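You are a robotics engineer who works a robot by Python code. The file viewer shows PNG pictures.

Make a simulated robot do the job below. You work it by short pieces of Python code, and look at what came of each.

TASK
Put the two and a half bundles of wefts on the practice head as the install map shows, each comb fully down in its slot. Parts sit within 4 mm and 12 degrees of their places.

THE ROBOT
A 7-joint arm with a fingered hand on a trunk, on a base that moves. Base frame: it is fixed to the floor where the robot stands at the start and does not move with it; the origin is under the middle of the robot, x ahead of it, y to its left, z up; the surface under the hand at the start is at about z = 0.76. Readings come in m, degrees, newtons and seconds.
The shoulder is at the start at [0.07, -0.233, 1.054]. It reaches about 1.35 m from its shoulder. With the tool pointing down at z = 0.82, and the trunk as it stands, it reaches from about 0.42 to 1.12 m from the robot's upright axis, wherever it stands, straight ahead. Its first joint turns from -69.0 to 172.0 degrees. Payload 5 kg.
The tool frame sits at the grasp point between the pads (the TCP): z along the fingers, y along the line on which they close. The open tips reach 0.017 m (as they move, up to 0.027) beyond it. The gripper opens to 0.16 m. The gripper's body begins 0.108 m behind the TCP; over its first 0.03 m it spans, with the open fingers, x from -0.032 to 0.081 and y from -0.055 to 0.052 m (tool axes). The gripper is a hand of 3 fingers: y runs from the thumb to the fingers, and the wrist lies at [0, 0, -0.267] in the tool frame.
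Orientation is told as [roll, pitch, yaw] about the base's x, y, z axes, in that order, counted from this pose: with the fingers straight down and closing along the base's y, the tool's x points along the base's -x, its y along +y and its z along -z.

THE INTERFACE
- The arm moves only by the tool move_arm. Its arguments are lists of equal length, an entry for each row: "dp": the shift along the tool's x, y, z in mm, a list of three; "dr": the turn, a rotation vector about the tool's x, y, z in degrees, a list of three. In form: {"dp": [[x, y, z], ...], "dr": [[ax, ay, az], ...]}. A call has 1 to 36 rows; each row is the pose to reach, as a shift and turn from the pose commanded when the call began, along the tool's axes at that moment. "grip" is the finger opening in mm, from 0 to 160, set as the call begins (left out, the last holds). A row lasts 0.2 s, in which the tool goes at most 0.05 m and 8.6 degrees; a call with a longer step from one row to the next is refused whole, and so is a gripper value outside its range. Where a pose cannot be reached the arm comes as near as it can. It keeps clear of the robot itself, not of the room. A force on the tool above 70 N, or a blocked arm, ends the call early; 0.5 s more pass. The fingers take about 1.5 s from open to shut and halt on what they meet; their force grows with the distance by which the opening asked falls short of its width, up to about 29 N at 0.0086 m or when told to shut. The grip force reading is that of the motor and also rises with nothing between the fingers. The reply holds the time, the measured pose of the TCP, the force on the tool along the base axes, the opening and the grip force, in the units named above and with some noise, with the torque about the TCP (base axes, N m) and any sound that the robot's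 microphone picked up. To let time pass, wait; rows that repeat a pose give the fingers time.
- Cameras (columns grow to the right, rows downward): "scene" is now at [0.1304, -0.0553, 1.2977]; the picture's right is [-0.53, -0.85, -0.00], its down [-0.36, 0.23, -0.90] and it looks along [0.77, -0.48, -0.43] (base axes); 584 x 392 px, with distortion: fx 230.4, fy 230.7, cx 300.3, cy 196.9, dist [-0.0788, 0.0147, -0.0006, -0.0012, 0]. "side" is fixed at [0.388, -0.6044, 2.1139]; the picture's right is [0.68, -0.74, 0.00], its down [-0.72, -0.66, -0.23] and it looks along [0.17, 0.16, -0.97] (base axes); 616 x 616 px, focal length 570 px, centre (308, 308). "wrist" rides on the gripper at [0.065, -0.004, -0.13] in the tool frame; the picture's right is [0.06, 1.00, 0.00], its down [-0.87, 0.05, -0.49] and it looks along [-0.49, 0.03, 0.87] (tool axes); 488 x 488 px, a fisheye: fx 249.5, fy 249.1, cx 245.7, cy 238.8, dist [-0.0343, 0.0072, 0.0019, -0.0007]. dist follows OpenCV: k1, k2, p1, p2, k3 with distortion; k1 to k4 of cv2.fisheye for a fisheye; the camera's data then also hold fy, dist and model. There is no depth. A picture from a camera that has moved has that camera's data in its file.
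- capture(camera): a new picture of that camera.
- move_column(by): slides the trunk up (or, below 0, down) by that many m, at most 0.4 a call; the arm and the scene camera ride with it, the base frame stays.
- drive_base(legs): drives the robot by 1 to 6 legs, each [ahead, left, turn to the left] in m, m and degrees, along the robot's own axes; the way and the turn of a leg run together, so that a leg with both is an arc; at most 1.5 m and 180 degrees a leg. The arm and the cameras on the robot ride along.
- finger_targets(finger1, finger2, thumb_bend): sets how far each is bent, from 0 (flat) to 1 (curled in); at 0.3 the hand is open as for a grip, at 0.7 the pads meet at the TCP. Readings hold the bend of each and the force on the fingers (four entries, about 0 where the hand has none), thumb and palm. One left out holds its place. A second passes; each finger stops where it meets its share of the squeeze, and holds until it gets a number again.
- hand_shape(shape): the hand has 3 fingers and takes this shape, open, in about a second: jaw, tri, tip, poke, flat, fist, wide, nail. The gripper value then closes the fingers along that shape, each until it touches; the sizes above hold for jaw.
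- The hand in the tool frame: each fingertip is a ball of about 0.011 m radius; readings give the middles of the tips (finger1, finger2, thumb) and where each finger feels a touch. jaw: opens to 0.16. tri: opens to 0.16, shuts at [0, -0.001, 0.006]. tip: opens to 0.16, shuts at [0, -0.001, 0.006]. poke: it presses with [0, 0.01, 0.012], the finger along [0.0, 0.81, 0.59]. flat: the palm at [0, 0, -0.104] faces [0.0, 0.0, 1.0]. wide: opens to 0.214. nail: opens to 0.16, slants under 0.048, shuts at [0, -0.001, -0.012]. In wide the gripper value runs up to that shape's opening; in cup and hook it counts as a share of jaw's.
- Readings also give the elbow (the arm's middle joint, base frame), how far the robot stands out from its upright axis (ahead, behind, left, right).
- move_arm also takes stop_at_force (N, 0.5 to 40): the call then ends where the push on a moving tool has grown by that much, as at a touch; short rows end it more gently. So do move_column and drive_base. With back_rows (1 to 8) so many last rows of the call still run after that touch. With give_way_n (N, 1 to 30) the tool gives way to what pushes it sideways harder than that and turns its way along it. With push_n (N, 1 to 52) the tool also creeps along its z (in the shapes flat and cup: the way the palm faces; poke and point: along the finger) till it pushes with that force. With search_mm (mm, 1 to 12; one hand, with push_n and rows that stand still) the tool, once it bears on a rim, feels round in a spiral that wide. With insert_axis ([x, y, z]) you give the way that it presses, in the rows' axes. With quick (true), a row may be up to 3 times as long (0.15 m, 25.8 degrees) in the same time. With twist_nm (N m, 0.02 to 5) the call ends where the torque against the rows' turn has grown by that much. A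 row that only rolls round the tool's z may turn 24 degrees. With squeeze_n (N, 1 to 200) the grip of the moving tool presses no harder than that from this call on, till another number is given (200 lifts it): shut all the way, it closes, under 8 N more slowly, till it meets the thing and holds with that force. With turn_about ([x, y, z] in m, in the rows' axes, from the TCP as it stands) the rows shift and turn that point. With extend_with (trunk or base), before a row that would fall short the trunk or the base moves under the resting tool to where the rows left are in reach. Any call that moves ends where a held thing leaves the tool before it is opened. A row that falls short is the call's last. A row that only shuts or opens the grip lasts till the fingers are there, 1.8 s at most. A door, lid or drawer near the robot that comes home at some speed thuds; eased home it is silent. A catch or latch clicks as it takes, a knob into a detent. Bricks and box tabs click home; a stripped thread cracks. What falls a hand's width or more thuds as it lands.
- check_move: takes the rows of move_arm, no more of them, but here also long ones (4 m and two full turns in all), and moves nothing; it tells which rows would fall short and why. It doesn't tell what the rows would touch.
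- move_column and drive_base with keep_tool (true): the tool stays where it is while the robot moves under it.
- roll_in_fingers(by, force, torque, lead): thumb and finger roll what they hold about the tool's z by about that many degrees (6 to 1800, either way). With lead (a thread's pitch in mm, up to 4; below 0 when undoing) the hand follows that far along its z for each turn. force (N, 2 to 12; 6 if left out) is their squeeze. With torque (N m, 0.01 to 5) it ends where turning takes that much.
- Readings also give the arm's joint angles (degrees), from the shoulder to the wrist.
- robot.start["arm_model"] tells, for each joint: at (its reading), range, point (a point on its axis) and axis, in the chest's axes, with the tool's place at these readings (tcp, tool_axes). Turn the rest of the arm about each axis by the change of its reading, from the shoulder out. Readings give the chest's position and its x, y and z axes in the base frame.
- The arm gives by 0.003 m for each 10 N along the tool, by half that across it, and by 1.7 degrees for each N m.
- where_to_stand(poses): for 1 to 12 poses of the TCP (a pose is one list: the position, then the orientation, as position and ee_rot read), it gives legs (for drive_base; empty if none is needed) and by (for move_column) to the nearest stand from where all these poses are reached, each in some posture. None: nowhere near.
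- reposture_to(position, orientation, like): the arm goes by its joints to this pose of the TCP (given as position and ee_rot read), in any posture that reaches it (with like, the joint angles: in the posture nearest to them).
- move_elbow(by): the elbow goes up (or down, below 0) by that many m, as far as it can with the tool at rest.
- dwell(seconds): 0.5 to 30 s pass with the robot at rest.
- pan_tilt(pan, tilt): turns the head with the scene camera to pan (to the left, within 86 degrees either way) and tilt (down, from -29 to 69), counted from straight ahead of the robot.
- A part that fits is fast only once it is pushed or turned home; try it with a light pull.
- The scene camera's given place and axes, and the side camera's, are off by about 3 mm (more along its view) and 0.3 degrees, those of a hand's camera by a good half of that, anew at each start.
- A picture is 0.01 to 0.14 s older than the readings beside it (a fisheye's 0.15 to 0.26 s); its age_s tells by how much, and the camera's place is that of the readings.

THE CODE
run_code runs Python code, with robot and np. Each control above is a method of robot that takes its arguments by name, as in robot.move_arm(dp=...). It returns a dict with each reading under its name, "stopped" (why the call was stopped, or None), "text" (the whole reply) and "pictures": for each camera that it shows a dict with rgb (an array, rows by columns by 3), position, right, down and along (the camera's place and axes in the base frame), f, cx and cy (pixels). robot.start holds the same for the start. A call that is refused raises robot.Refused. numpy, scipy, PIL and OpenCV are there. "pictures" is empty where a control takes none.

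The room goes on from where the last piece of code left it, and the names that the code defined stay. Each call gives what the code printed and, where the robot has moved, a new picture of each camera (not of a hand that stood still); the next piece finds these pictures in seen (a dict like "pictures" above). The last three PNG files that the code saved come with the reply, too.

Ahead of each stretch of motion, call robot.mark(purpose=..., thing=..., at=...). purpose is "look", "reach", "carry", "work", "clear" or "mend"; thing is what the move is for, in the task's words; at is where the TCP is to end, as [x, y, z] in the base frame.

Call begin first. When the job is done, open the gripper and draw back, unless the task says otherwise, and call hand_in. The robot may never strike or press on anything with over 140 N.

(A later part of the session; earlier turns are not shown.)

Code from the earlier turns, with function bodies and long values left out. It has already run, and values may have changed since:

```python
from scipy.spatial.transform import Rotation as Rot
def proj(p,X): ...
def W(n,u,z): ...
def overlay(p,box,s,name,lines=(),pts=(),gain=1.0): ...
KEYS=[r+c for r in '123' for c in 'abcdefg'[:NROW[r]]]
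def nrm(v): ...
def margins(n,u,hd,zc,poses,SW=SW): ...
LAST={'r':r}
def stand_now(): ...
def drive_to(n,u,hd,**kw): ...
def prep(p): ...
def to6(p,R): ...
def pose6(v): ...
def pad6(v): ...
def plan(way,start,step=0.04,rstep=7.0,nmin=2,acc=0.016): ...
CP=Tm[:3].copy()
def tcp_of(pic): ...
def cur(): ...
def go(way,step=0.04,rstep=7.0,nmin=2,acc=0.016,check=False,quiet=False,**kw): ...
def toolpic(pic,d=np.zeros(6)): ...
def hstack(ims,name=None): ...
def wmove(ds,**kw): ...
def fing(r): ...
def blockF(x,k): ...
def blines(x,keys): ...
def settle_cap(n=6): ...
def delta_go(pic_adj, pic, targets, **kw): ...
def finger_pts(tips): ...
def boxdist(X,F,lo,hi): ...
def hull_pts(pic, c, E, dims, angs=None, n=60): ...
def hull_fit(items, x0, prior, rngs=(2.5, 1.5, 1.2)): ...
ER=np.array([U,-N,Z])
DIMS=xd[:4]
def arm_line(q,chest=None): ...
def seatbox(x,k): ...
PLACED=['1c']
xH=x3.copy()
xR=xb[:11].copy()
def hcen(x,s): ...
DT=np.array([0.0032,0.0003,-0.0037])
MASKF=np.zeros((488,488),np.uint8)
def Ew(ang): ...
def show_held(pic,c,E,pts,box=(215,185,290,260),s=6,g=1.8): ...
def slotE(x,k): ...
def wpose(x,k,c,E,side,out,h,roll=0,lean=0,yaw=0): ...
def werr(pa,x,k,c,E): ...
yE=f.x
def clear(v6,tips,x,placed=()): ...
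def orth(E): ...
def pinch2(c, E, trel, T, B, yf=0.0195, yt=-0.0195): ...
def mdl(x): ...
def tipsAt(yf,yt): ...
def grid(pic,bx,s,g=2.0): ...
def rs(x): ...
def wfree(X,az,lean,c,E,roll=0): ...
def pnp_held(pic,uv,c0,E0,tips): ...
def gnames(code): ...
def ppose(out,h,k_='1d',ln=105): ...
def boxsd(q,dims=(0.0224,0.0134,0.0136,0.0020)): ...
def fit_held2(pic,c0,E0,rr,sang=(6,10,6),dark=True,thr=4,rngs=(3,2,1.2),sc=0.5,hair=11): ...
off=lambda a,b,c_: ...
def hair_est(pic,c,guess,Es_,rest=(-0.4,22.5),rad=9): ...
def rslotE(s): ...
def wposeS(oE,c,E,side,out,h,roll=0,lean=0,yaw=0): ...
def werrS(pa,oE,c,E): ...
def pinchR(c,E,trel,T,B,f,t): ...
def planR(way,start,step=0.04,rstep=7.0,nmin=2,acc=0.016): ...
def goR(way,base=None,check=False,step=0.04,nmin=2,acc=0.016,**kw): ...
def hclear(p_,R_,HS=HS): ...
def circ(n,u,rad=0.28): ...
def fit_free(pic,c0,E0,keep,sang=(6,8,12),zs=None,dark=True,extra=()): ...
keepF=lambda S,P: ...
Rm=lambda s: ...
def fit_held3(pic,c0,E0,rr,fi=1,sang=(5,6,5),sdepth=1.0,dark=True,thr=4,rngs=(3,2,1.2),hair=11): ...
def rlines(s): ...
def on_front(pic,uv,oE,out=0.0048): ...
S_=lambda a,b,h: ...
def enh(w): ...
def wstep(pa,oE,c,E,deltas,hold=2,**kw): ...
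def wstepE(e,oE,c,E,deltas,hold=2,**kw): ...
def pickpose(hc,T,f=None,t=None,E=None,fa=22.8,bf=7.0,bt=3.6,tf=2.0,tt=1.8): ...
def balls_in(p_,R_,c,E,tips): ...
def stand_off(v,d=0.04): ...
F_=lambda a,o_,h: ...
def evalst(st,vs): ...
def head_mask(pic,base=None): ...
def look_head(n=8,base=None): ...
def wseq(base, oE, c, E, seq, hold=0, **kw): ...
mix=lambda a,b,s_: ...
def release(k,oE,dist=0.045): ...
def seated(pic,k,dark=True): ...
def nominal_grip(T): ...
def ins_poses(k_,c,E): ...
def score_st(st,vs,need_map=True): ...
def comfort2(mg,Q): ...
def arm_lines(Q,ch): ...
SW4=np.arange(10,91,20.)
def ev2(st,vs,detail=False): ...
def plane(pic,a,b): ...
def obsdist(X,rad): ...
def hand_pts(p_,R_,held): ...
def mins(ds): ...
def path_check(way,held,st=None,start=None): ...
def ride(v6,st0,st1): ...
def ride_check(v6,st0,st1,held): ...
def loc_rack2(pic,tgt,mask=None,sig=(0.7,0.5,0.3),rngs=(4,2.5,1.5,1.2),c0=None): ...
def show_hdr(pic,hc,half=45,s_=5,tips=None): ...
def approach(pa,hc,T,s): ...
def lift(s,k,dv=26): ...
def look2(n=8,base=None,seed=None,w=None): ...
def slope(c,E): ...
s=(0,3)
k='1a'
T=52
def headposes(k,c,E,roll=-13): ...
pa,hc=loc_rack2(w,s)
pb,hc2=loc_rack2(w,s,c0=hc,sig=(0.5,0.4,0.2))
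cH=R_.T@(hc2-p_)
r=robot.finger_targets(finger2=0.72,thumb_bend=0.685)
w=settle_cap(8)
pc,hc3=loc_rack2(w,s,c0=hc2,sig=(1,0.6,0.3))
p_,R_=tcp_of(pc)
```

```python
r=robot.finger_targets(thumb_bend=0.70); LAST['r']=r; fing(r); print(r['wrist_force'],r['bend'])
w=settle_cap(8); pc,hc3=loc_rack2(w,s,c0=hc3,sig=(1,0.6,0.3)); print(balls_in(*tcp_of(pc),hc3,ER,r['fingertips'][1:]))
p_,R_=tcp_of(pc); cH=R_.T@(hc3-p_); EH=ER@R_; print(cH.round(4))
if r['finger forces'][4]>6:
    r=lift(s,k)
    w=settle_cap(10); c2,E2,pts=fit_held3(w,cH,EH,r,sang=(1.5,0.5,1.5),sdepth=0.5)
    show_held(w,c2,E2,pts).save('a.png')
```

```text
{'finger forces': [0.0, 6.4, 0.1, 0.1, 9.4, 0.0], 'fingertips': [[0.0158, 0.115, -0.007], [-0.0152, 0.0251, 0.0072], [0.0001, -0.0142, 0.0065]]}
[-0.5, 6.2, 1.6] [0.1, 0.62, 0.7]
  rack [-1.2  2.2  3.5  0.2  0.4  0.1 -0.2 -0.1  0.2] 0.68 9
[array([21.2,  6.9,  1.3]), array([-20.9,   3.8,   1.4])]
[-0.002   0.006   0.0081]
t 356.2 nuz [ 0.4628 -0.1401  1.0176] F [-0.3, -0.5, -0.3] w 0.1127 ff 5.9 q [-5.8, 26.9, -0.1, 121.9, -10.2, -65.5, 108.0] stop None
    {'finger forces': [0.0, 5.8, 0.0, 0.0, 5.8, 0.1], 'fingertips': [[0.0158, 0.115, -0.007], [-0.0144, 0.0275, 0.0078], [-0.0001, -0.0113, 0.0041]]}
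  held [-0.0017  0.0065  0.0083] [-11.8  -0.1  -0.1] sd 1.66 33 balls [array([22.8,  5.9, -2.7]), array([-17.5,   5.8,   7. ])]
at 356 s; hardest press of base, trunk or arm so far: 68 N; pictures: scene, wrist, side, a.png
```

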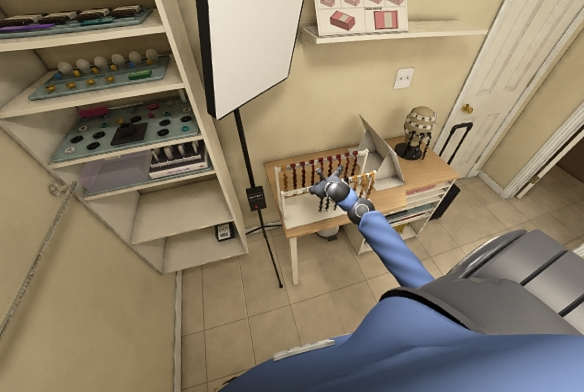

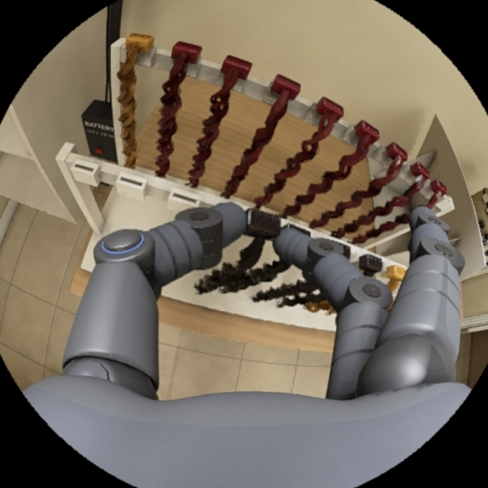

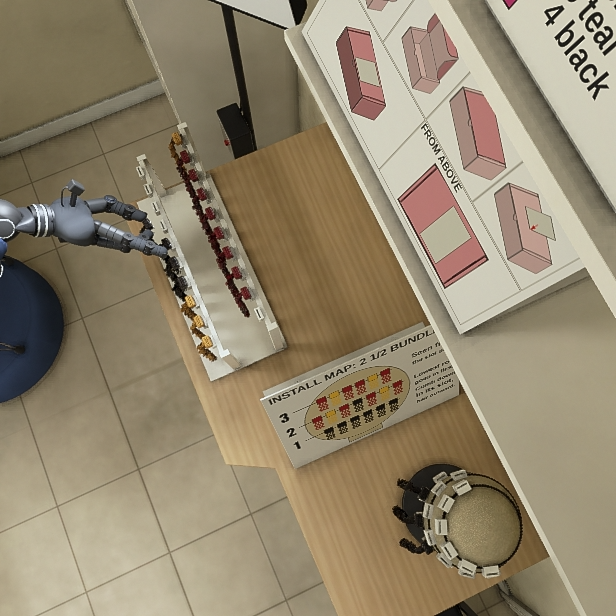

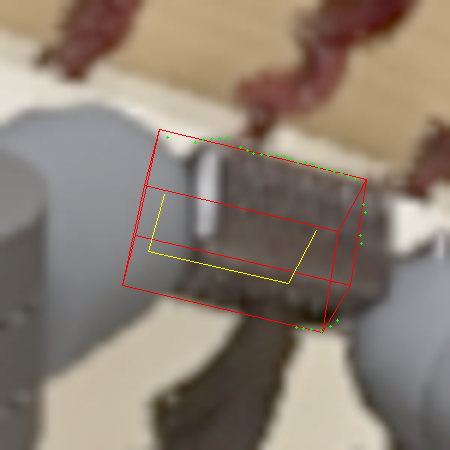

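```python
def ball_carry(c,E,t0,t1):
    a0,b0_=np.array(t0[1])+DT,np.array(t0[2])+DT; a1,b1=np.array(t1[1])+DT,np.array(t1[2])+DT
    u0,u1=nrm(a0-b0_),nrm(a1-b1); ax=np.cross(u0,u1); Rr=Rot.from_rotvec(ax).as_matrix()
    return (a1+b1)/2+Rr@(c-(a0+b0_)/2),E@Rr.T
def fit4(pic,c0,E0,rr,sdepth=0.4,sang=4,sw=1.0,dark=True,thr=4,rngs=(3,2,1.2),hair=11):
    # translation, turn about the view ray (free), turn about the weakly seen axis (stiff); lean fixed
    tp=toolpic(pic); img=prep(pic); Bs=[np.array(rr['fingertips'][i])+DT for i in (1,2)]; vd=nrm(c0-CP); wk=nrm(np.cross(vd,E0[0]))
    Ef=lambda a:E0@Rot.from_rotvec(np.radians(a[0]*vd+a[1]*wk)).as_matrix().T
    hp=proj(tp,[c0+np.array([0,o_,h])@E0 for o_,h in [(.009,-.002),(.012,-.003),(.015,-.008),(.017,-.015),(.017,-.024)]])
    def keep(S,P):
        ok=np.linalg.norm(S[:,None,:2]-hp,axis=2).min(1)>hair
        for X,rb in zip(Bs,(0.0108,0.0115)): q=proj(tp,X)[0]; ok&=np.hypot(S[:,0]-q[0],S[:,1]-q[1])>rb*249/np.linalg.norm(X-CP)+1
        return ok
    x0=np.r_[c0*1e3,0,0]
    x,f,Ms=hull_fit([(img,lambda x:hull_pts(tp,x[:3]*1e-3,Ef(x[3:]),DIMS),keep,thr,dark)],x0,lambda x:np.r_[(x[:3]-x0[:3])@vd/sdepth,(x[:3]-x0[:3])/3,x[3]/sang,x[4]/sw],rngs=rngs)
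    c,E=x[:3]*1e-3,Ef(x[3:]); print('  held',c.round(4),'d',(E0@(c-c0)*1e3).round(1),x[3:].round(1),'sd',round(np.std(f.fun),2),len(Ms[0]),'balls',[(E@(X-c)*1e3).round(1) for X in Bs]); return c,E,Ms[0]
t0=[[0.0158, 0.115, -0.007], [-0.0152, 0.0251, 0.0072], [0.0001, -0.0142, 0.0065]]
c1,E1=ball_carry(cH,EH,t0,r['fingertips']); print(c1.round(4),np.degrees(Rot.from_matrix(EH@E1.T).as_rotvec()).round(1))
c2,E2,pts=fit4(w,c1,E1,r,sw=0.5)
c3,E3,pts3=fit4(w,c1,EH,r,sw=0.5)
hstack([show_held(w,c2,E2,pts),show_held(w,c3,E3,pts3)]).save('a.png')
```

```text
[-0.0016  0.0082  0.0072] [-0.1  1.8 -3.9]
  held [-0.0018  0.0094  0.0074] d [ 1.2 -0.1  0.1] [-2.8 -0.1] sd 0.93 40 balls [array([19.4,  7.8,  0.7]), array([-21.8,   3.1,   1.6])]
  held [-0.0021  0.0095  0.0079] d [ 1.4 -0.5 -0.5] [-5.4 -0.2] sd 0.99 37 balls [array([19.4,  7.5,  0.2]), array([-21.9,   4. ,   3.2])]
at 356 s; hardest press of base, trunk or arm so far: 68 N; pictures: a.png
```

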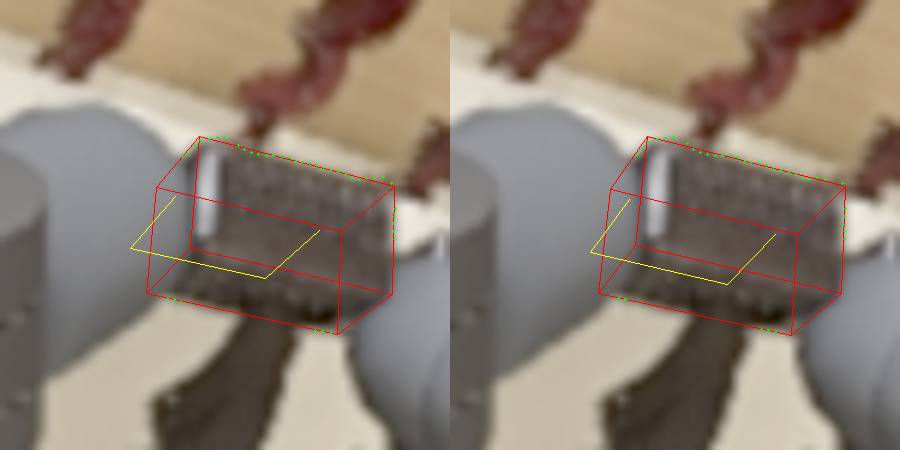

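```python
cH,EH=c2,E2; tips=LAST['r']['fingertips']
hp=headposes(k,cH,EH); print(np.round(hp,3))
for v in hp: print(clear(v,tips,xH,PLACED))
st0=stand_now()
for st1 in [(0.08,-0.5,-15,1.525),(0.08,-0.5,0,1.525),(0.08,-0.45,0,1.525),(0.08,-0.5,15,1.525),(0.05,-0.42,0,1.525)]:
    print(st1,ev2(st1,hp,True))
st1=(0.08,-0.47,0,1.525)
v1=np.array([0.735,0.505,1.05,-88,54,-36]); vC=ride(v1,st1,st0); print(vC.round(3))
way=[[0.425,-0.12,1.035,-10,52,-23],[0.405,0.0,1.048,-20,53,-25],[0.385,0.22,1.055,-48,54,-30],vC]
path_check(way,True); ride_check(vC,st0,st1,True); path_check([hp[0]],True,st1,v1)
```

```text
[[   0.807    0.538    0.99  -102.817   57.135  -37.582]
 [   0.813    0.557    0.983 -102.817   57.135  -37.582]
 [   0.808    0.56     0.972  -94.694   49.543  -23.482]]
 45.4 3b   |  22.8 2b   |  23.1 2a  
 27.0 3b   |   8.7 2b   |   7.2 head
 24.9 2c   |   4.3 1a   |   3.6 1a  
(0.08, -0.5, -15, 1.525) (array([15., 17., 23., -6., 20.]), array([0.1 , 0.08, 0.07, 0.1 , 0.1 ]), array([ 27.,  46.,  -4.,  43.,  47., -70.,  98.]))
(0.08, -0.5, 0, 1.525) (array([19., 21., 28., -2., 21.]), array([0.09, 0.08, 0.07, 0.1 , 0.1 ]), array([  2.,  50.,  26.,  48.,  46., -70.,  96.]))
(0.08, -0.45, 0, 1.525) (array([13., 12., 17., -4., 13.]), array([0.09, 0.08, 0.06, 0.11, 0.1 ]), array([  2.,  48.,  24.,  53.,  59., -72.,  85.]))
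(0.08, -0.5, 15, 1.525) (array([22., 24., 28., -8., 12.]), array([0.09, 0.08, 0.08, 0.1 , 0.1 ]), array([-21.,  47.,  56.,  48.,  39., -67., 100.]))
(0.05, -0.42, 0, 1.525) (array([10.,  9., 13., -6.,  9.]), array([0.09, 0.08, 0.06, 0.11, 0.1 ]), array([  7.,  48.,  18.,  51.,  63., -73.,  84.]))
[   0.045    0.661    1.05  -103.3     54.     -36.   ]
  hand {'rackF': -3} arm [{}, {}, {}] margin [10. 15. 18. -6. -5.] best 18.0
  ride hand {'head': 54} arm {'rackF': 33, 'rackB': 19} ends [  0.735   0.505   1.05  -88.     54.    -36.   ]
  hand {'map': 56, 'head': 6} arm [{'rackF': 33, 'rackB': 16, 'wall': 54}, {'rackB': 29, 'map': 49}, {'rackB': 38, 'map': 34}] margin [15. 15. 22. -7. 12.] best 22.0
at 356 s; hardest press of base, trunk or arm so far: 68 N; pictures: none, as the robot has not moved
```

```python
def armclear(st,vs):
    ch=(W(st[0],st[1],st[3]),Rot.from_euler('z',st[2],degrees=True).as_matrix())
    Q,mg,_,_=margins(*st,[pose6(pad6(v)) for v in vs],SW4[:4]); cm=comfort2(mg,Q).min(0)
    out=[]
    for j in range(4):
        ds=[obsdist(arm_line(q,ch)[:13],0.042) for q in Q[:,j]]; m={k_:min(d[k_] for d in ds) for k_ in ds[0]}; kk=min(m,key=m.get); out.append('%3d %s%3d'%(cm[j],kk[:5],m[kk]*1e3))
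    return ' | '.join(out)
def hposes(k,c,E,roll=-13,lean=-2): return [wpose(xH,k,c,E,3*np.sign(-roll),22,8,roll,lean),wpose(xH,k,c,E,0,2,0.5,roll,lean),wpose(xH,k,c,E,0,1.7,-14,0,-4)]
for roll in (-13,12):
    hp=hposes(k,cH,EH,roll); print(roll,np.round(hp[1],3)); 
    for v in hp: print('   ',clear(v,tips,xH,PLACED))
    for st1 in [(0.08,-0.5,0),(0.08,-0.5,15),(0.08,-0.55,15),(0.08,-0.45,15),(0.08,-0.45,30),(0.08,-0.5,30),(0.1,-0.53,0)]:
        print('  ',st1,armclear(st1+(1.545,),hp))
```

```text
-13 [   0.813    0.558    0.983 -103.891   54.363  -38.888]
     41.3 3b   |  21.4 2b   |  22.0 2a  
     23.5 3b   |   7.0 2b   |   6.1 head
     24.0 2c   |   4.3 1a   |   3.6 1a  
   (0.08, -0.5, 0)  18 wall 54 |  20 map 48 |  26 map 43 |  -6 wall 66
   (0.08, -0.5, 15)  18 wall 54 |  20 map 51 |  26 map 49 |  -6 wall 65
   (0.08, -0.55, 15)   2 wall 60 |   8 map 63 |  15 map 64 |   0 wall 65
   (0.08, -0.45, 15)  18 rackB 47 |  20 map 44 |  32 map 36 |  -6 wall 65
   (0.08, -0.45, 30)  23 wall 51 |  25 map 49 |  26 map 46 |  -6 wall 65
   (0.08, -0.5, 30)  10 wall 57 |  14 map 59 |  20 map 60 |   0 wall 65
   (0.1, -0.53, 0)  16 wall 55 |  19 map 51 |  25 map 48 |  -7 wall 66
12 [  0.803   0.56    0.988 -84.596  48.943  -7.59 ]
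     48.9 2c   |  25.3 2b   |  17.1 2a  
     36.6 2c   |  10.0 head |   3.6 head
     24.0 2c   |   4.3 1a   |   3.6 1a  
   (0.08, -0.5, 0)  29 rackB 42 |  32 rackB 51 |  23 map 72 |  -2 map 96
   (0.08, -0.5, 15)  28 rackB 42 |  31 rackB 54 |  23 map 77 |  -6 map 96
   (0.08, -0.55, 15)  17 rackB 67 |  20 map 68 |  22 map 87 |  -7 map 96
   (0.08, -0.45, 15)  31 rackB 25 |  38 rackB 39 |  25 map 66 |  -1 map 95
   (0.08, -0.45, 30)  32 rackB 32 |  33 rackB 49 |  23 map 75 |  -6 map 95
   (0.08, -0.5, 30)  21 rackB 57 |  25 map 66 |  22 map 85 |  -7 map 95
   (0.1, -0.53, 0)  27 rackB 46 |  30 rackB 55 |  23 map 77 |  -7 map 96
at 356 s; hardest press of base, trunk or arm so far: 68 N; pictures: none, as the robot has not moved
```

```python
def ride_now(st1):
    st0=stand_now(); q=np.array(LAST['r']['joint angles']); da=[]
    for s_ in np.linspace(0,1,20):
        st=np.array(st0[:3])*(1-s_)+np.array(st1[:3])*s_; ch=(W(st[0],st[1],st0[3]),Rot.from_euler('z',st[2],degrees=True).as_matrix()); da.append(obsdist(arm_line(q,ch)[:13],0.042))
    m={k_:min(d[k_] for d in da) for k_ in da[0]}; print('  ride arm (real elbow)',mins(da)); return min(m.values())
st1=(0.08,-0.5,0,1.527)
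v1=np.array([0.745,0.505,1.07,-92,53,-37]); vC=ride(v1,st1,st0); print(vC.round(3))
way=[[0.425,-0.12,1.035,-10,52,-23],[0.40,0.0,1.05,-20,53,-25],[0.34,0.28,1.065,-52,53,-30],vC]
path_check(way,True); ride_check(vC,st0,st1,True)
r=go(way,check=True,step=0.045); fing(r)
if ride_now(st1)>0.03:
    r=drive_to(*st1[:3]); fing(r)
    pa=look2(seed=np.zeros(6)); print(werr(pa,xH,k,cH,EH))
    c3,E3,pts=fit4(pa,cH,EH,LAST['r'],sw=0.5)
    hstack([show_held(pa,c3,E3,pts), overlay(pa,(120,0,345,225),2,None,blines(xH,['1a','1b','2a','2b','3a','3b']) ,gain=1.3)]).save('a.png')
```

```text
[   0.047    0.693    1.07  -107.3     53.     -37.   ]
  hand {'rackF': -3} arm [{}, {}, {}] margin [10. 16. 17. -8. -8.] best 17.0
  ride hand {'head': 50} arm {'rackF': 57, 'rackB': 36} ends [  0.745   0.505   1.07  -92.     53.    -37.   ]
t 362.5 nuz [0.0462 0.6923 1.0672] F [-0.3, 0.2, -0.5] w 0.1123 ff 5.7 q [-29.2, 45.0, 48.8, 86.6, 13.7, -85.2, 118.7] stop None
   rows 26 err [-0.2 -0.5 -2.5  0.5 -0.1  0.4]
    {'finger forces': [0.1, 5.6, 0.1, 0.1, 5.7, 0.0], 'fingertips': [[0.0158, 0.115, -0.007], [-0.0144, 0.0275, 0.0078], [-0.0001, -0.0113, 0.0041]]}
  ride arm (real elbow) {}
t 365.4 nuz [0.7376 0.5087 1.0659] F [-0.3, -0.8, -0.2] w 0.1123 ff 5.7 q [-29.1, 45.1, 48.7, 86.4, 13.8, -85.7, 118.8] stop None
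stand [ 0.086 -0.496 -0.4    1.528]
    {'finger forces': [0.0, 5.6, 0.1, 0.0, 5.5, 0.0], 'fingertips': [[0.0158, 0.115, -0.007], [-0.0144, 0.0275, 0.0078], [-0.0001, -0.0113, 0.0041]]}
  head [-2.9  0.5  0.   0.   0.3  0.4] step [-2.9  0.5  0. ] 0.5 99 101
[ 68.1  59.5  83.6 -11.4  -2.   10.5]
  held [-0.0016  0.0093  0.0076] d [-0.  -0.3 -0. ] [ 0.7 -0.3] sd 0.7 43 balls [array([19.5,  8. ,  1. ]), array([-21.8,   3.6,   1.4])]
at 365 s; hardest press of base, trunk or arm so far: 68 N; pictures: scene, wrist, side, a.png
```

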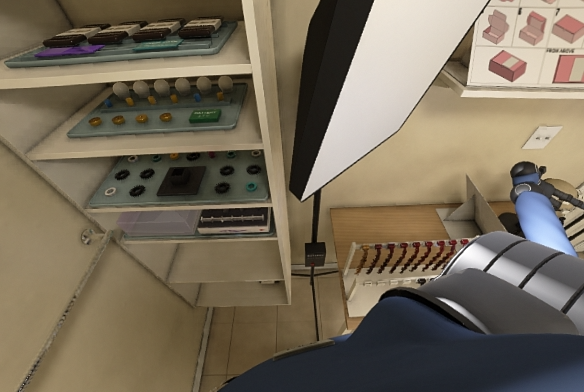

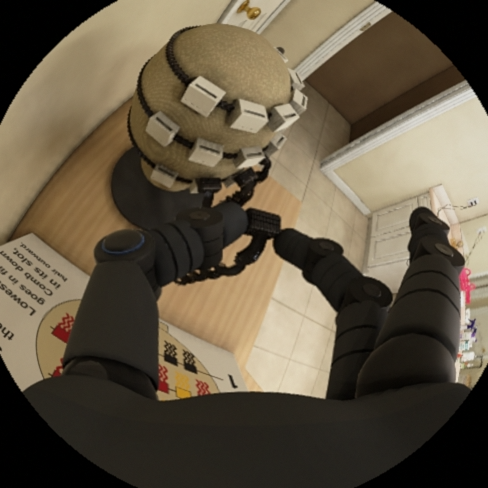

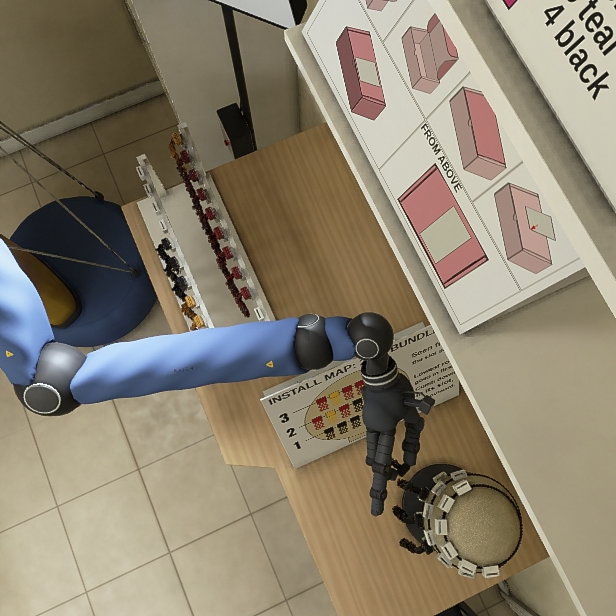

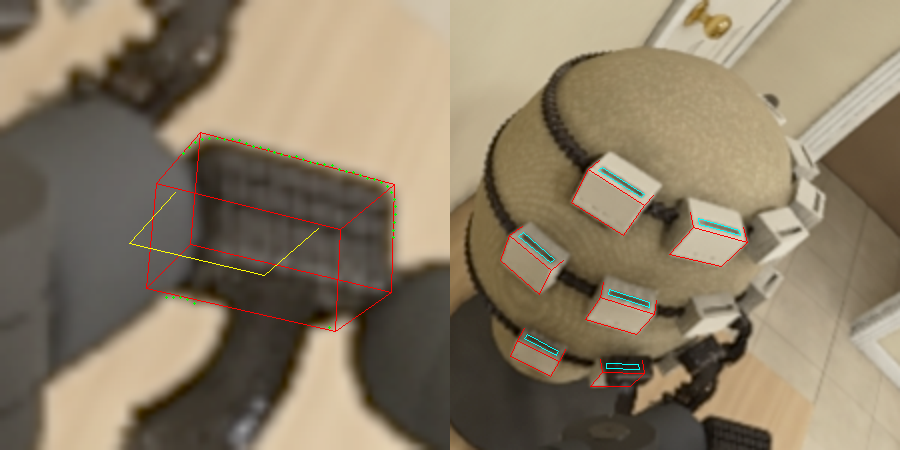

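```python
def clearv(v6,tips,c=None,E=None):
    p,R=pose6(v6); best=(1,'')
    groups=[(np.array([p+R@a for a,_ in fp]),np.array([b for _,b in fp]),nm) for fp,nm in zip(finger_pts(tips),'12T')]
    if c is not None: groups.append((np.array([p+R@(c+np.array([a,o,h])*1e-3@E) for a in (-9,0,9) for o,h in [(-4.7,4.8),(4.7,4.8),(4.7,-4.8)]]),np.full(9,0.002),'W'))
    for X,rad,nm in groups:
        q=X-W(xH[0],xH[1],yE[2]); S=np.array([yE[0],yE[0],yE[1]]); k0=np.linalg.norm(q/S,axis=1); k1=np.linalg.norm(q/S**2,axis=1); best=min(best,((k0*(k0-1)/k1-rad).min(),nm+':head'))
        for k_ in KEYS:
            F,_=blockF(xH,k_); best=min(best,((boxdist(X,F,np.array([-.0125,-.015,-.0188]),np.array([.0125,.0041,0]))-rad).min(),nm+':'+k_))
            if k_ in PLACED: best=min(best,((boxdist(X,F,np.array([-.011,-.001,0]),np.array([.011,.013,.014]))-rad).min(),nm+':h'+k_))
    return round(best[0]*1e3,1),best[1]
def to_standoff(pa,k,roll=-14,lean=-2,so=(3,14,9),lim=4):
    e=werr(pa,xH,k,cH,EH); sd=so[0]*np.sign(-roll)
    vM=wpose(xH,k,cH,EH,sd+0.22*(e[0]-sd),max(38,0.45*e[1]),so[2]+0.22*(e[2]-so[2]),roll+0.2*(e[3]-roll),lean,0.2*e[5]); vS=wpose(xH,k,cH,EH,sd,so[1],so[2],roll,lean)
    P_=plan([vM,vS],to6(*tcp_of(pa)),0.035); cl=[clearv(v,LAST['r']['fingertips'],cH,EH) for v in P_]; print('  clear',min(cl)); print('  arm',armclear(stand_now(),P_))
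    if min(cl)[0]<lim: raise RuntimeError('too close')
    r=delta_go(pa,None,[vM,vS],step=0.035); fing(r)
    pa=look2(); print(werr(pa,xH,k,cH,EH)); return pa
cH,EH=c3,E3; oE=slotE(xH,k)
pa=to_standoff(pa,k)
hstack([show_held(pa,cH,EH,pts[:0]), overlay(pa,(170,110,320,260),3,None,blines(xH,['1a','1b','2a','2b']) ,gain=1.3)]).save('a.png')
```

```text
clear (np.float64(11.6), 'W:2b')
  arm  14 rackB 32 |  13 rackB 45 |  23 map 41 |  -6 wall 67
t 367.8 nuz [0.8128 0.5474 0.9926] F [0.6, 0.3, 0.4] w 0.1123 ff 5.5 q [-11.6, 54.4, 27.8, 60.0, 17.1, -83.6, 126.4] stop None
    {'finger forces': [0.0, 5.5, 0.1, 0.0, 5.5, 0.1], 'fingertips': [[0.0158, 0.115, -0.007], [-0.0144, 0.0275, 0.0078], [-0.0001, -0.0113, 0.0041]]}
  head [-3.6  3.  -0.4 -0.3  0.2  0.1] step [-0.8  2.5 -0.4] 0.39 28 28
[  3.2  13.8   9.1 -14.1  -1.6  -0.3]
at 368 s; hardest press of base, trunk or arm so far: 68 N; pictures: scene, wrist, side, a.png
```

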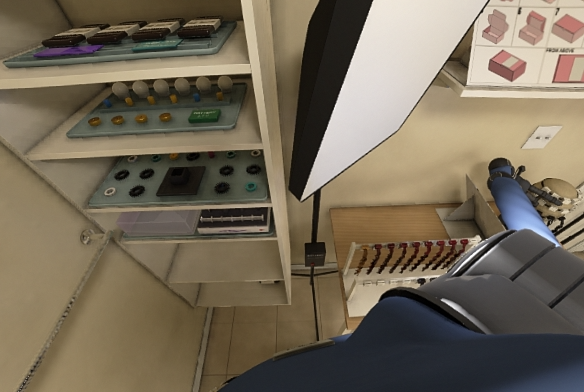

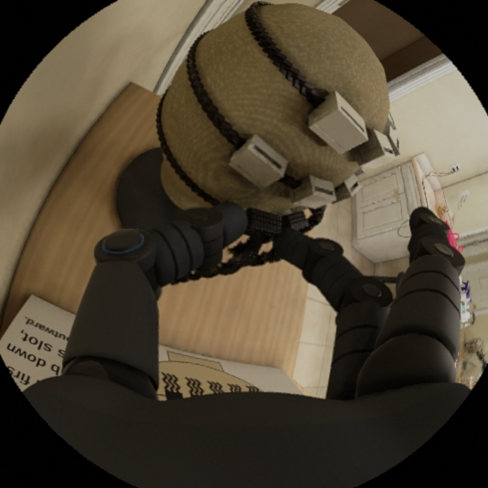

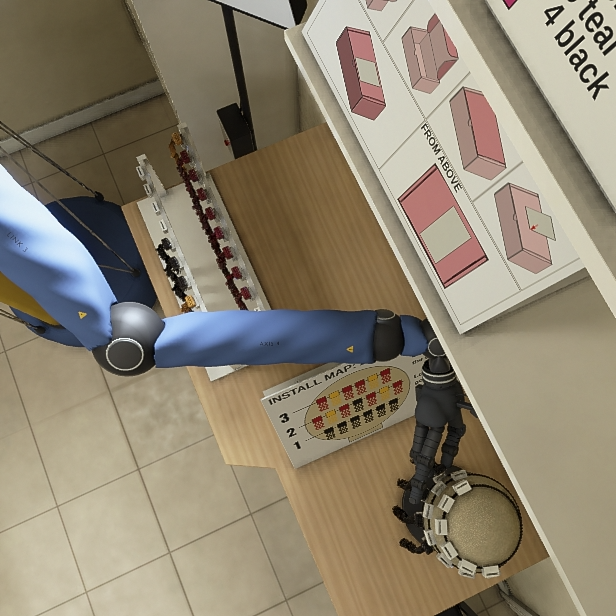

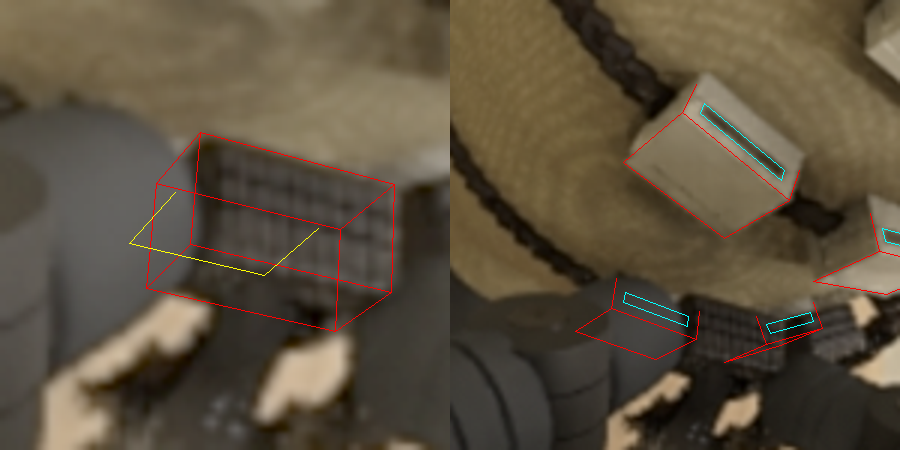

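```python
def enter(pa,k,B=1.9,roll=-14,lean=-2,dh=0,first=True):
    sg=np.sign(-roll); e=werr(pa,xH,k,cH,EH)
    seq=([(3*sg,B+0.55*(e[1]-B),8.5+dh,roll,lean),(3*sg,B+0.15*(e[1]-B),7.3+dh,roll,lean)] if first else [])+[(2.8*sg,B,5.2+dh,roll,lean),(2.3*sg,B,3.4+dh,roll,lean),(1.4*sg,B,2.0+dh,roll,lean),(0.3*sg,B,0.9+dh,roll,lean),(-0.6*sg,B,-0.1+dh,roll+sg,lean)]
    print('  clear',min(clearv(wposeS(oE,cH,EH,*a),LAST['r']['fingertips']) for a in seq))
    r,base=wseq(tcp_of(pa),oE,cH,EH,seq,hold=3)
    pb=look2(); print(werr(pb,xH,k,cH,EH)); return r,base,pb
robot.mark(purpose='carry',thing='black weft into slot 1a',at=[float(x) for x in W(*wpose(xH,k,cH,EH,0,0,-15)[:3])])
r,base,pb=enter(pa,k)
hstack([show_held(pb,cH,EH,pts[:0]), overlay(pb,(170,110,320,260),3,None,blines(xH,['1a','1b','2a','2b']) ,gain=1.3)]).save('a.png')
```

```text
clear (np.float64(4.7), '2:2b')
t 370.1 F [1.93 1.33 2.43] mean ff 4.6 1.9 tips [[26.9, 7.5], [-13.8, 6.1]] None
  head [-4.3  2.5 -0.4 -0.3  0.1  0.2] step [-0.6 -0.5 -0. ] 0.47 24 24
[ -1.8   2.4  -0.4 -12.9  -1.9   0.2]
at 370 s; hardest press of base, trunk or arm so far: 68 N; pictures: scene, wrist, side, a.png
```

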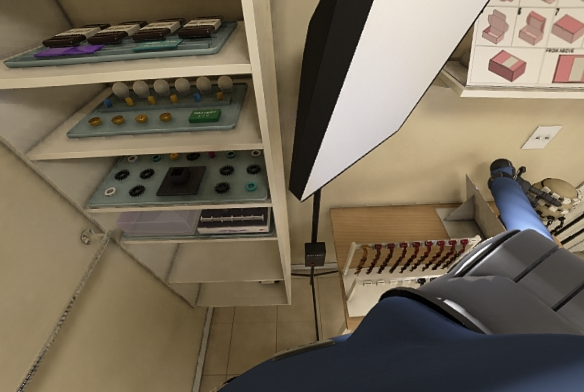

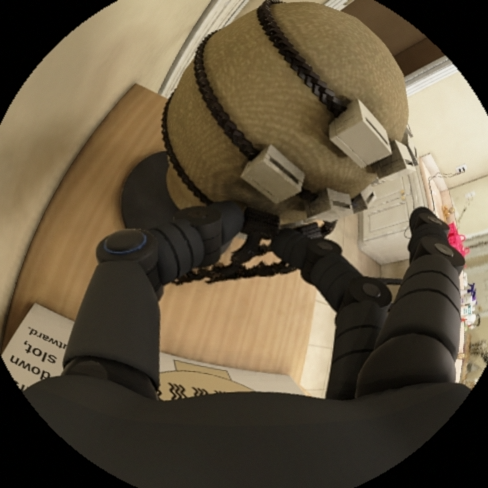

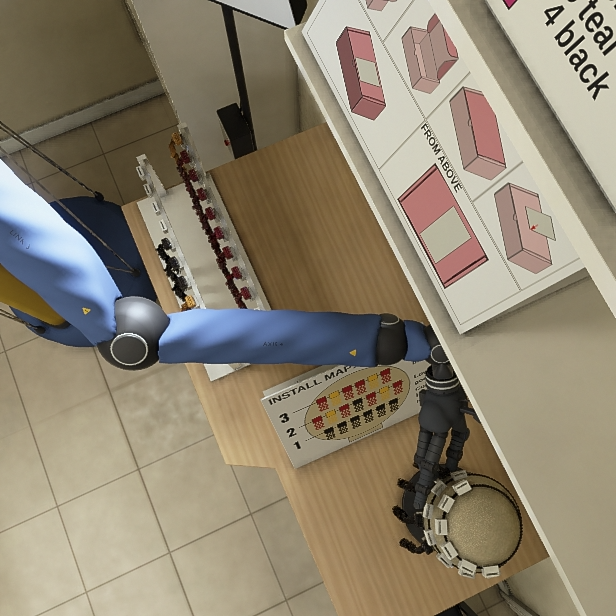

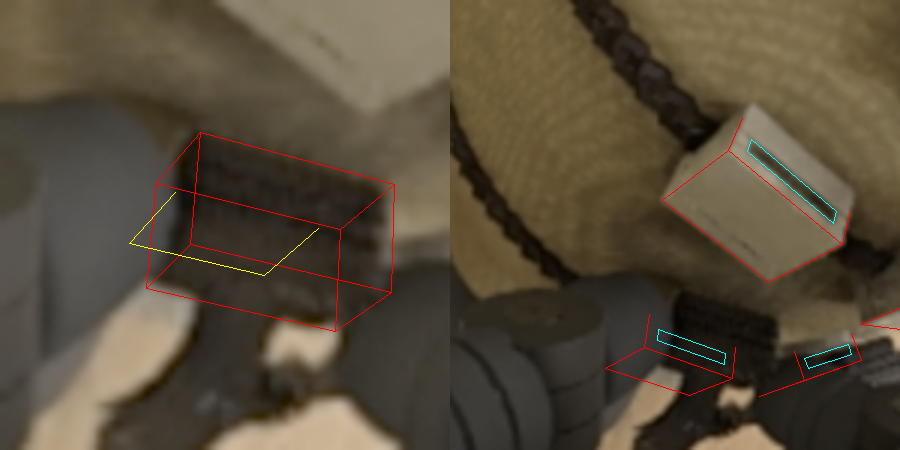

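```python
print(LAST['r']['bend'],LAST['r']['touch'],LAST['r']['ft_torque'])
seq=[(0.6,1.9,0.0,-12.5,-2),(1.5,1.9,0.0,-12,-2)]
r,base=wseq(base,oE,cH,EH,seq,hold=3); print(r['bend'])
pb=look2(); print(werr(pb,xH,k,cH,EH))
t0=[[0.0158, 0.115, -0.007], [-0.0144, 0.0275, 0.0078], [-0.0001, -0.0113, 0.0041]]
c1,E1=ball_carry(cH,EH,t0,r['fingertips']); c3,E3,pts=fit4(pb,c1,E1,r,sw=0.5); print(werr(pb,xH,k,c3,E3))
hstack([show_held(pb,c3,E3,pts), overlay(pb,(170,110,320,260),3,None,blines(xH,['1a','1b','2a','2b']) ,gain=1.3)]).save('a.png')
```

```text
[0.1, 0.62, 0.7] [None, [-0.0124, 0.0193, 0.0081], [-0.0032, -0.0032, 0.0071]] [0.0, 0.07, -0.03]
t 371.9 F [-0.19  0.72  0.4 ] mean ff 5.1 5.5 tips [[26.9, 8.3], [-10.9, 5.0]] None
[0.1, 0.61, 0.7]
  head [-3.5  2.2  0.8 -0.2  0.1  0.3] step [ 0.8 -0.3  1.3] 0.32 21 21
[ -0.5   1.7  -0.4 -11.6  -2.4   0.4]
  held [-0.0016  0.0081  0.0086] d [-1.1 -0.1 -0.5] [ 0.1 -0.2] sd 0.67 42 balls [array([20.3,  8.1,  1.6]), array([-20.4,   3.7,   1.8])]
[ -1.6   1.   -1.7 -10.3  -2.1  -1.1]
at 372 s; hardest press of base, trunk or arm so far: 68 N; pictures: scene, wrist, side, a.png
```

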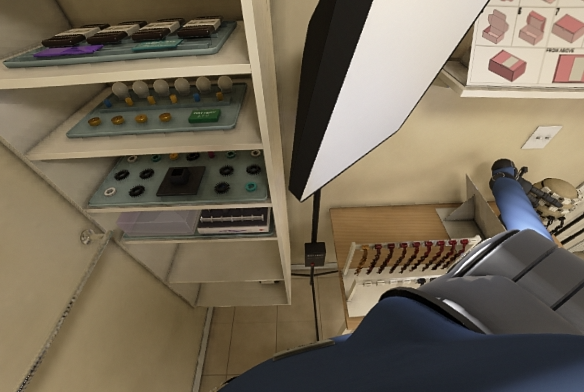

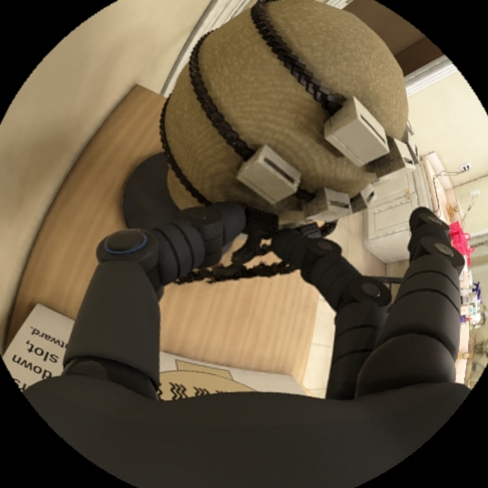

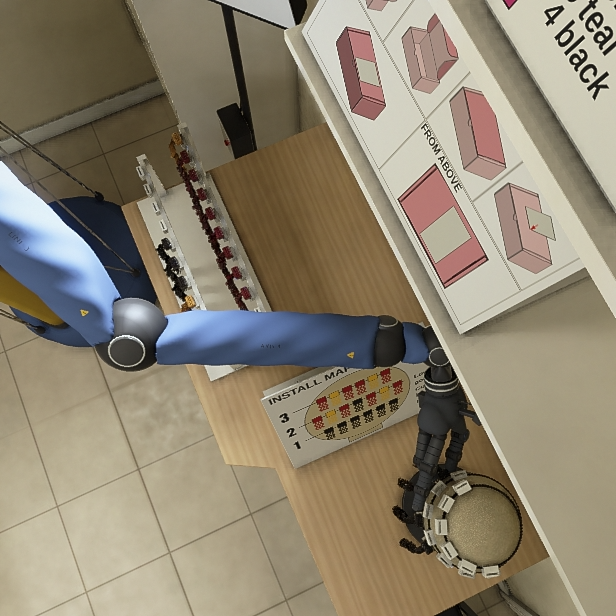

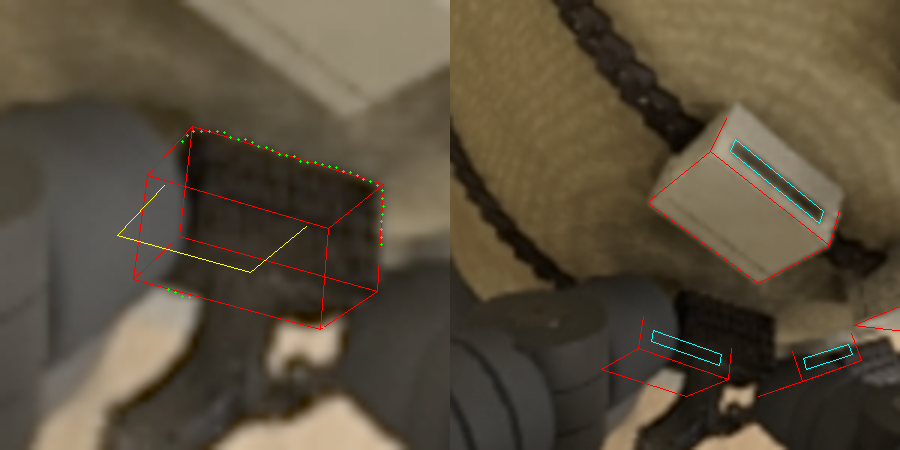

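```python
cH,EH=c3,E3
def descend(pb,k,dout=0,dside=0,guard=4.5,hend=-17.5,leanend=-4.0):
    e=werr(pb,xH,k,cH,EH); s0,o0,h0,r0,l0,y0=e; seq=[]
    for dh,fr in [(0.8,0.22),(1.9,0.45),(3.4,0.68),(5.4,0.85),(8,0.95),(10.6,1),(13,1),(15,1),(16.5,1),(18,1)]:
        if seq and seq[-1][2]<=hend: break
        seq.append((s0+dside*fr,o0+dout*min(1,2*fr)-0.3*min(1,dh/12),max(h0-dh,hend),r0*(1-fr),l0+(leanend-l0)*fr,y0*(1-fr)))
    print('  clear',min(clearv(wposeS(oE,cH,EH,*a),LAST['r']['fingertips']) for a in seq if a[2]>-16))
    r,base=wseq(tcp_of(pb),oE,cH,EH,seq,hold=3,stop_at_force=guard)
    pc=look2(); print(werr(pc,xH,k,cH,EH))
    hstack([show_held(pc,cH,EH,np.zeros((0,2))), overlay(pc,(205,170,305,270),4.5,None,seatbox(xH,k) ,gain=1.8)]).save('a.png')
    return r,base,pc
r,base,pc=descend(pb,k,dout=0.6,dside=0.4)
```

```text
clear (np.float64(3.3), 'T:1a')
t 374.2 F [1.81 0.54 3.3 ]  ff 3.2 1.8 tips [[25.7, 7.9], [-14.1, 4.5]] stopped in row 9: the force on the tool changed by as much as was asked; the commanded pose now lies on the row's line, as far along as the tool got
  head [-2.5  3.3 -0.8 -0.4  0.1  0.3] step [ 1.   1.1 -1.6] 0.47 28 28
[ -1.6   2.2 -12.9  -0.1  -3.4  -0.3]
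at 374 s; hardest press of base, trunk or arm so far: 68 N; pictures: scene, wrist, side, a.png
```

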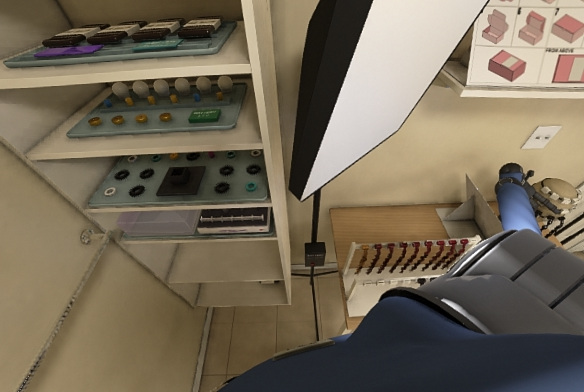

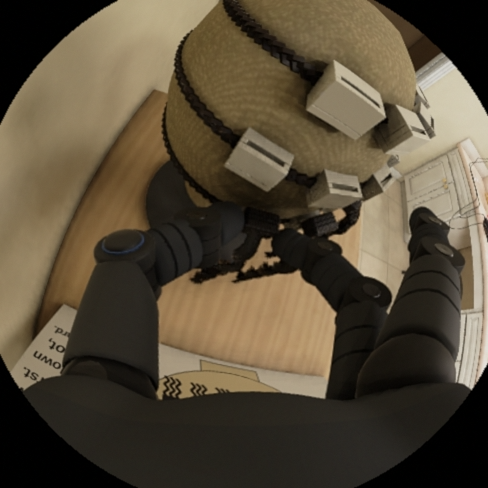

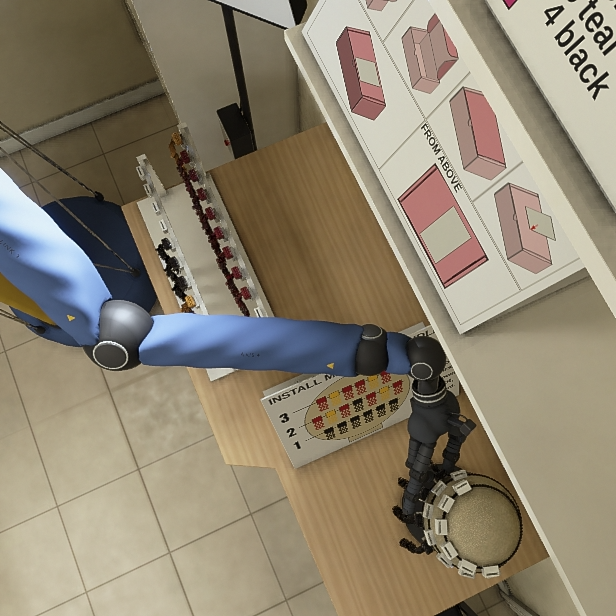

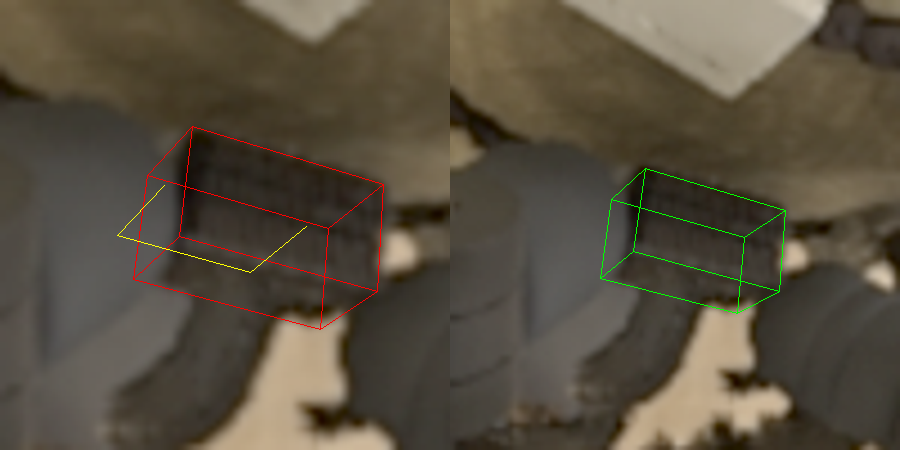

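```python
e=werr(pc,xH,k,cH,EH)
seq=[(e[0]+1.2,e[1]-0.2,e[2]-0.5,0,-3.6),(e[0]+1.5,e[1]-0.3,e[2]-1.8,0,-3.8)]
r,base=wseq(tcp_of(pc),oE,cH,EH,seq,hold=3); print(r['bend'],r['finger_force'])
pc=look2(); print(werr(pc,xH,k,cH,EH))
c3,E3,pts=fit4(pc,cH,EH,r,sw=0.5); print(werr(pc,xH,k,c3,E3))
hstack([show_held(pc,cH,EH,pts), overlay(pc,(205,170,305,270),4.5,None,seatbox(xH,k) ,gain=1.8)]).save('a.png')
```

```text
t 375.4 F [0.08 1.09 4.85] mean ff 5.2 6.2 tips [[27.0, 8.1], [-12.3, 5.4]] None
[0.1, 0.61, 0.7] 5.4
  head [-3.7  3.  -0.9 -0.5  0.2  0.3] step [-1.2 -0.3 -0.1] 0.43 28 28
[ -1.1   2.6 -13.9  -0.3  -3.9   0.2]
  held [-0.0022  0.0093  0.0106] d [ 1.5 -1.3 -1.3] [-0.3 -0.2] sd 1.01 43 balls [array([18.8,  9.6,  3.1]), array([-23.1,   4.9,   2.1])]
[  0.4   1.4 -15.2  -0.2  -4.    0.5]
at 376 s; hardest press of base, trunk or arm so far: 68 N; pictures: scene, wrist, side, a.png
```

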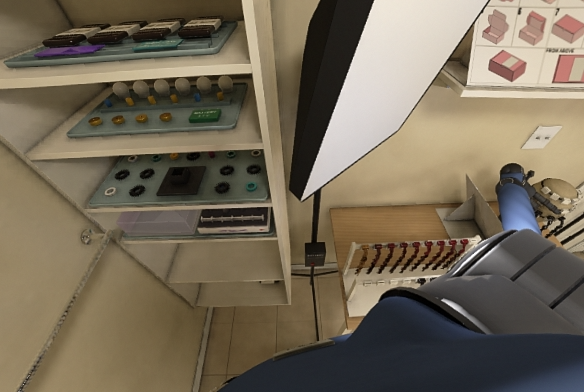

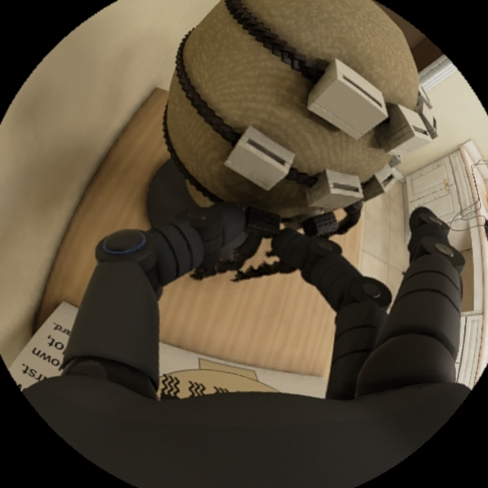

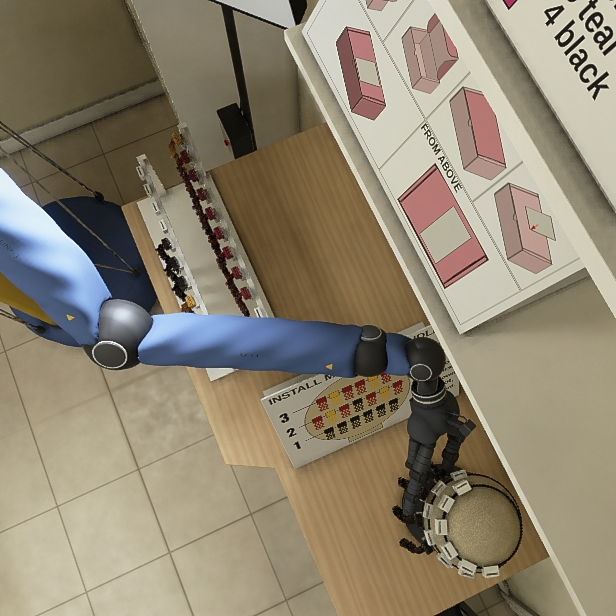

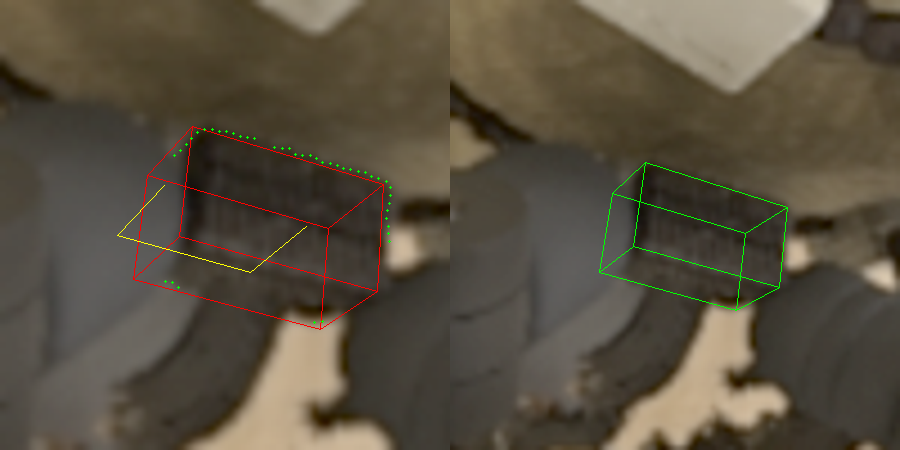

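```python
r=release(k,oE,dist=0.04); PLACED.append(k)
pb=look2(10,MASKF)
hstack([seated(pb,'1a'),seated(pb,'1b')]).save('a.png')
s=(0,4); k='1e'; T=52
vG=pickpose(hcen(xR,s),T); vO=stand_off(vG); st0=stand_now(); v0=to6(*cur())
for stR in [(-0.33,-0.42,-15,1.527),(-0.33,-0.42,0,1.527),(-0.35,-0.45,0,1.527)]:
    print(stR,ev2(stR,[vO,vG],True)); ride_check(v0,st0,stR,False); ride_now(stR)
```

```text
open [0.0, 3.1, 0.0, 0.1, 0.1, 0.0] [[-0.0153, 0.0252, 0.0052], [-0.0003, -0.0237, 0.0057]]
t 378.7 nuz [0.8035 0.5224 0.9881] F [0.2, 0.3, 0.2] w 0.1255 ff 0.0 q [-14.4, 46.8, 40.6, 70.2, 17.5, -79.9, 125.1] stop None
  head [-4.1  2.9 -0.9 -0.4 -0.1  0.7] step [-0.4 -0.1 -0. ] 0.53 55 58
  seat 1a [-2.1  0.8  1.9] 1.27 52
  seat 1b [-4.1  1.   4.1] 0.98 49
(-0.33, -0.42, -15, 1.527) (array([11., 22., 22., 22., 16.]), array([0.42, 0.42, 0.42, 0.42, 0.42]), array([ -5.,  21.,   6., 117., -13., -62., 102.]))
  ride hand {'head': 10} arm {'rackB': 40, 'map': 58} ends [   0.113    0.748    0.989 -109.168   48.219  -26.514]
  ride arm (real elbow) {}
(-0.33, -0.42, 0, 1.527) (array([ 6., 18., 18., 18., 18.]), array([0.42, 0.42, 0.42, 0.42, 0.42]), array([-16.,  16.,  29., 121., -20., -60., 105.]))
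  ride hand {'head': 20} arm {'rackB': 40, 'map': 59} ends [  0.4     0.593   0.989 -94.168  48.219 -26.514]
  ride arm (real elbow) {}
(-0.35, -0.45, 0, 1.527) (array([ 8., 20., 21., 21., 21.]), array([0.42, 0.42, 0.42, 0.42, 0.42]), array([-21.,  31.,  23., 118., -21., -56., 122.]))
  ride hand {'head': 22} arm {'rackB': 40} ends [  0.38    0.563   0.989 -94.168  48.219 -26.514]
  ride arm (real elbow) {}
at 379 s; hardest press of base, trunk or arm so far: 68 N; pictures: scene, wrist, side, a.png
```

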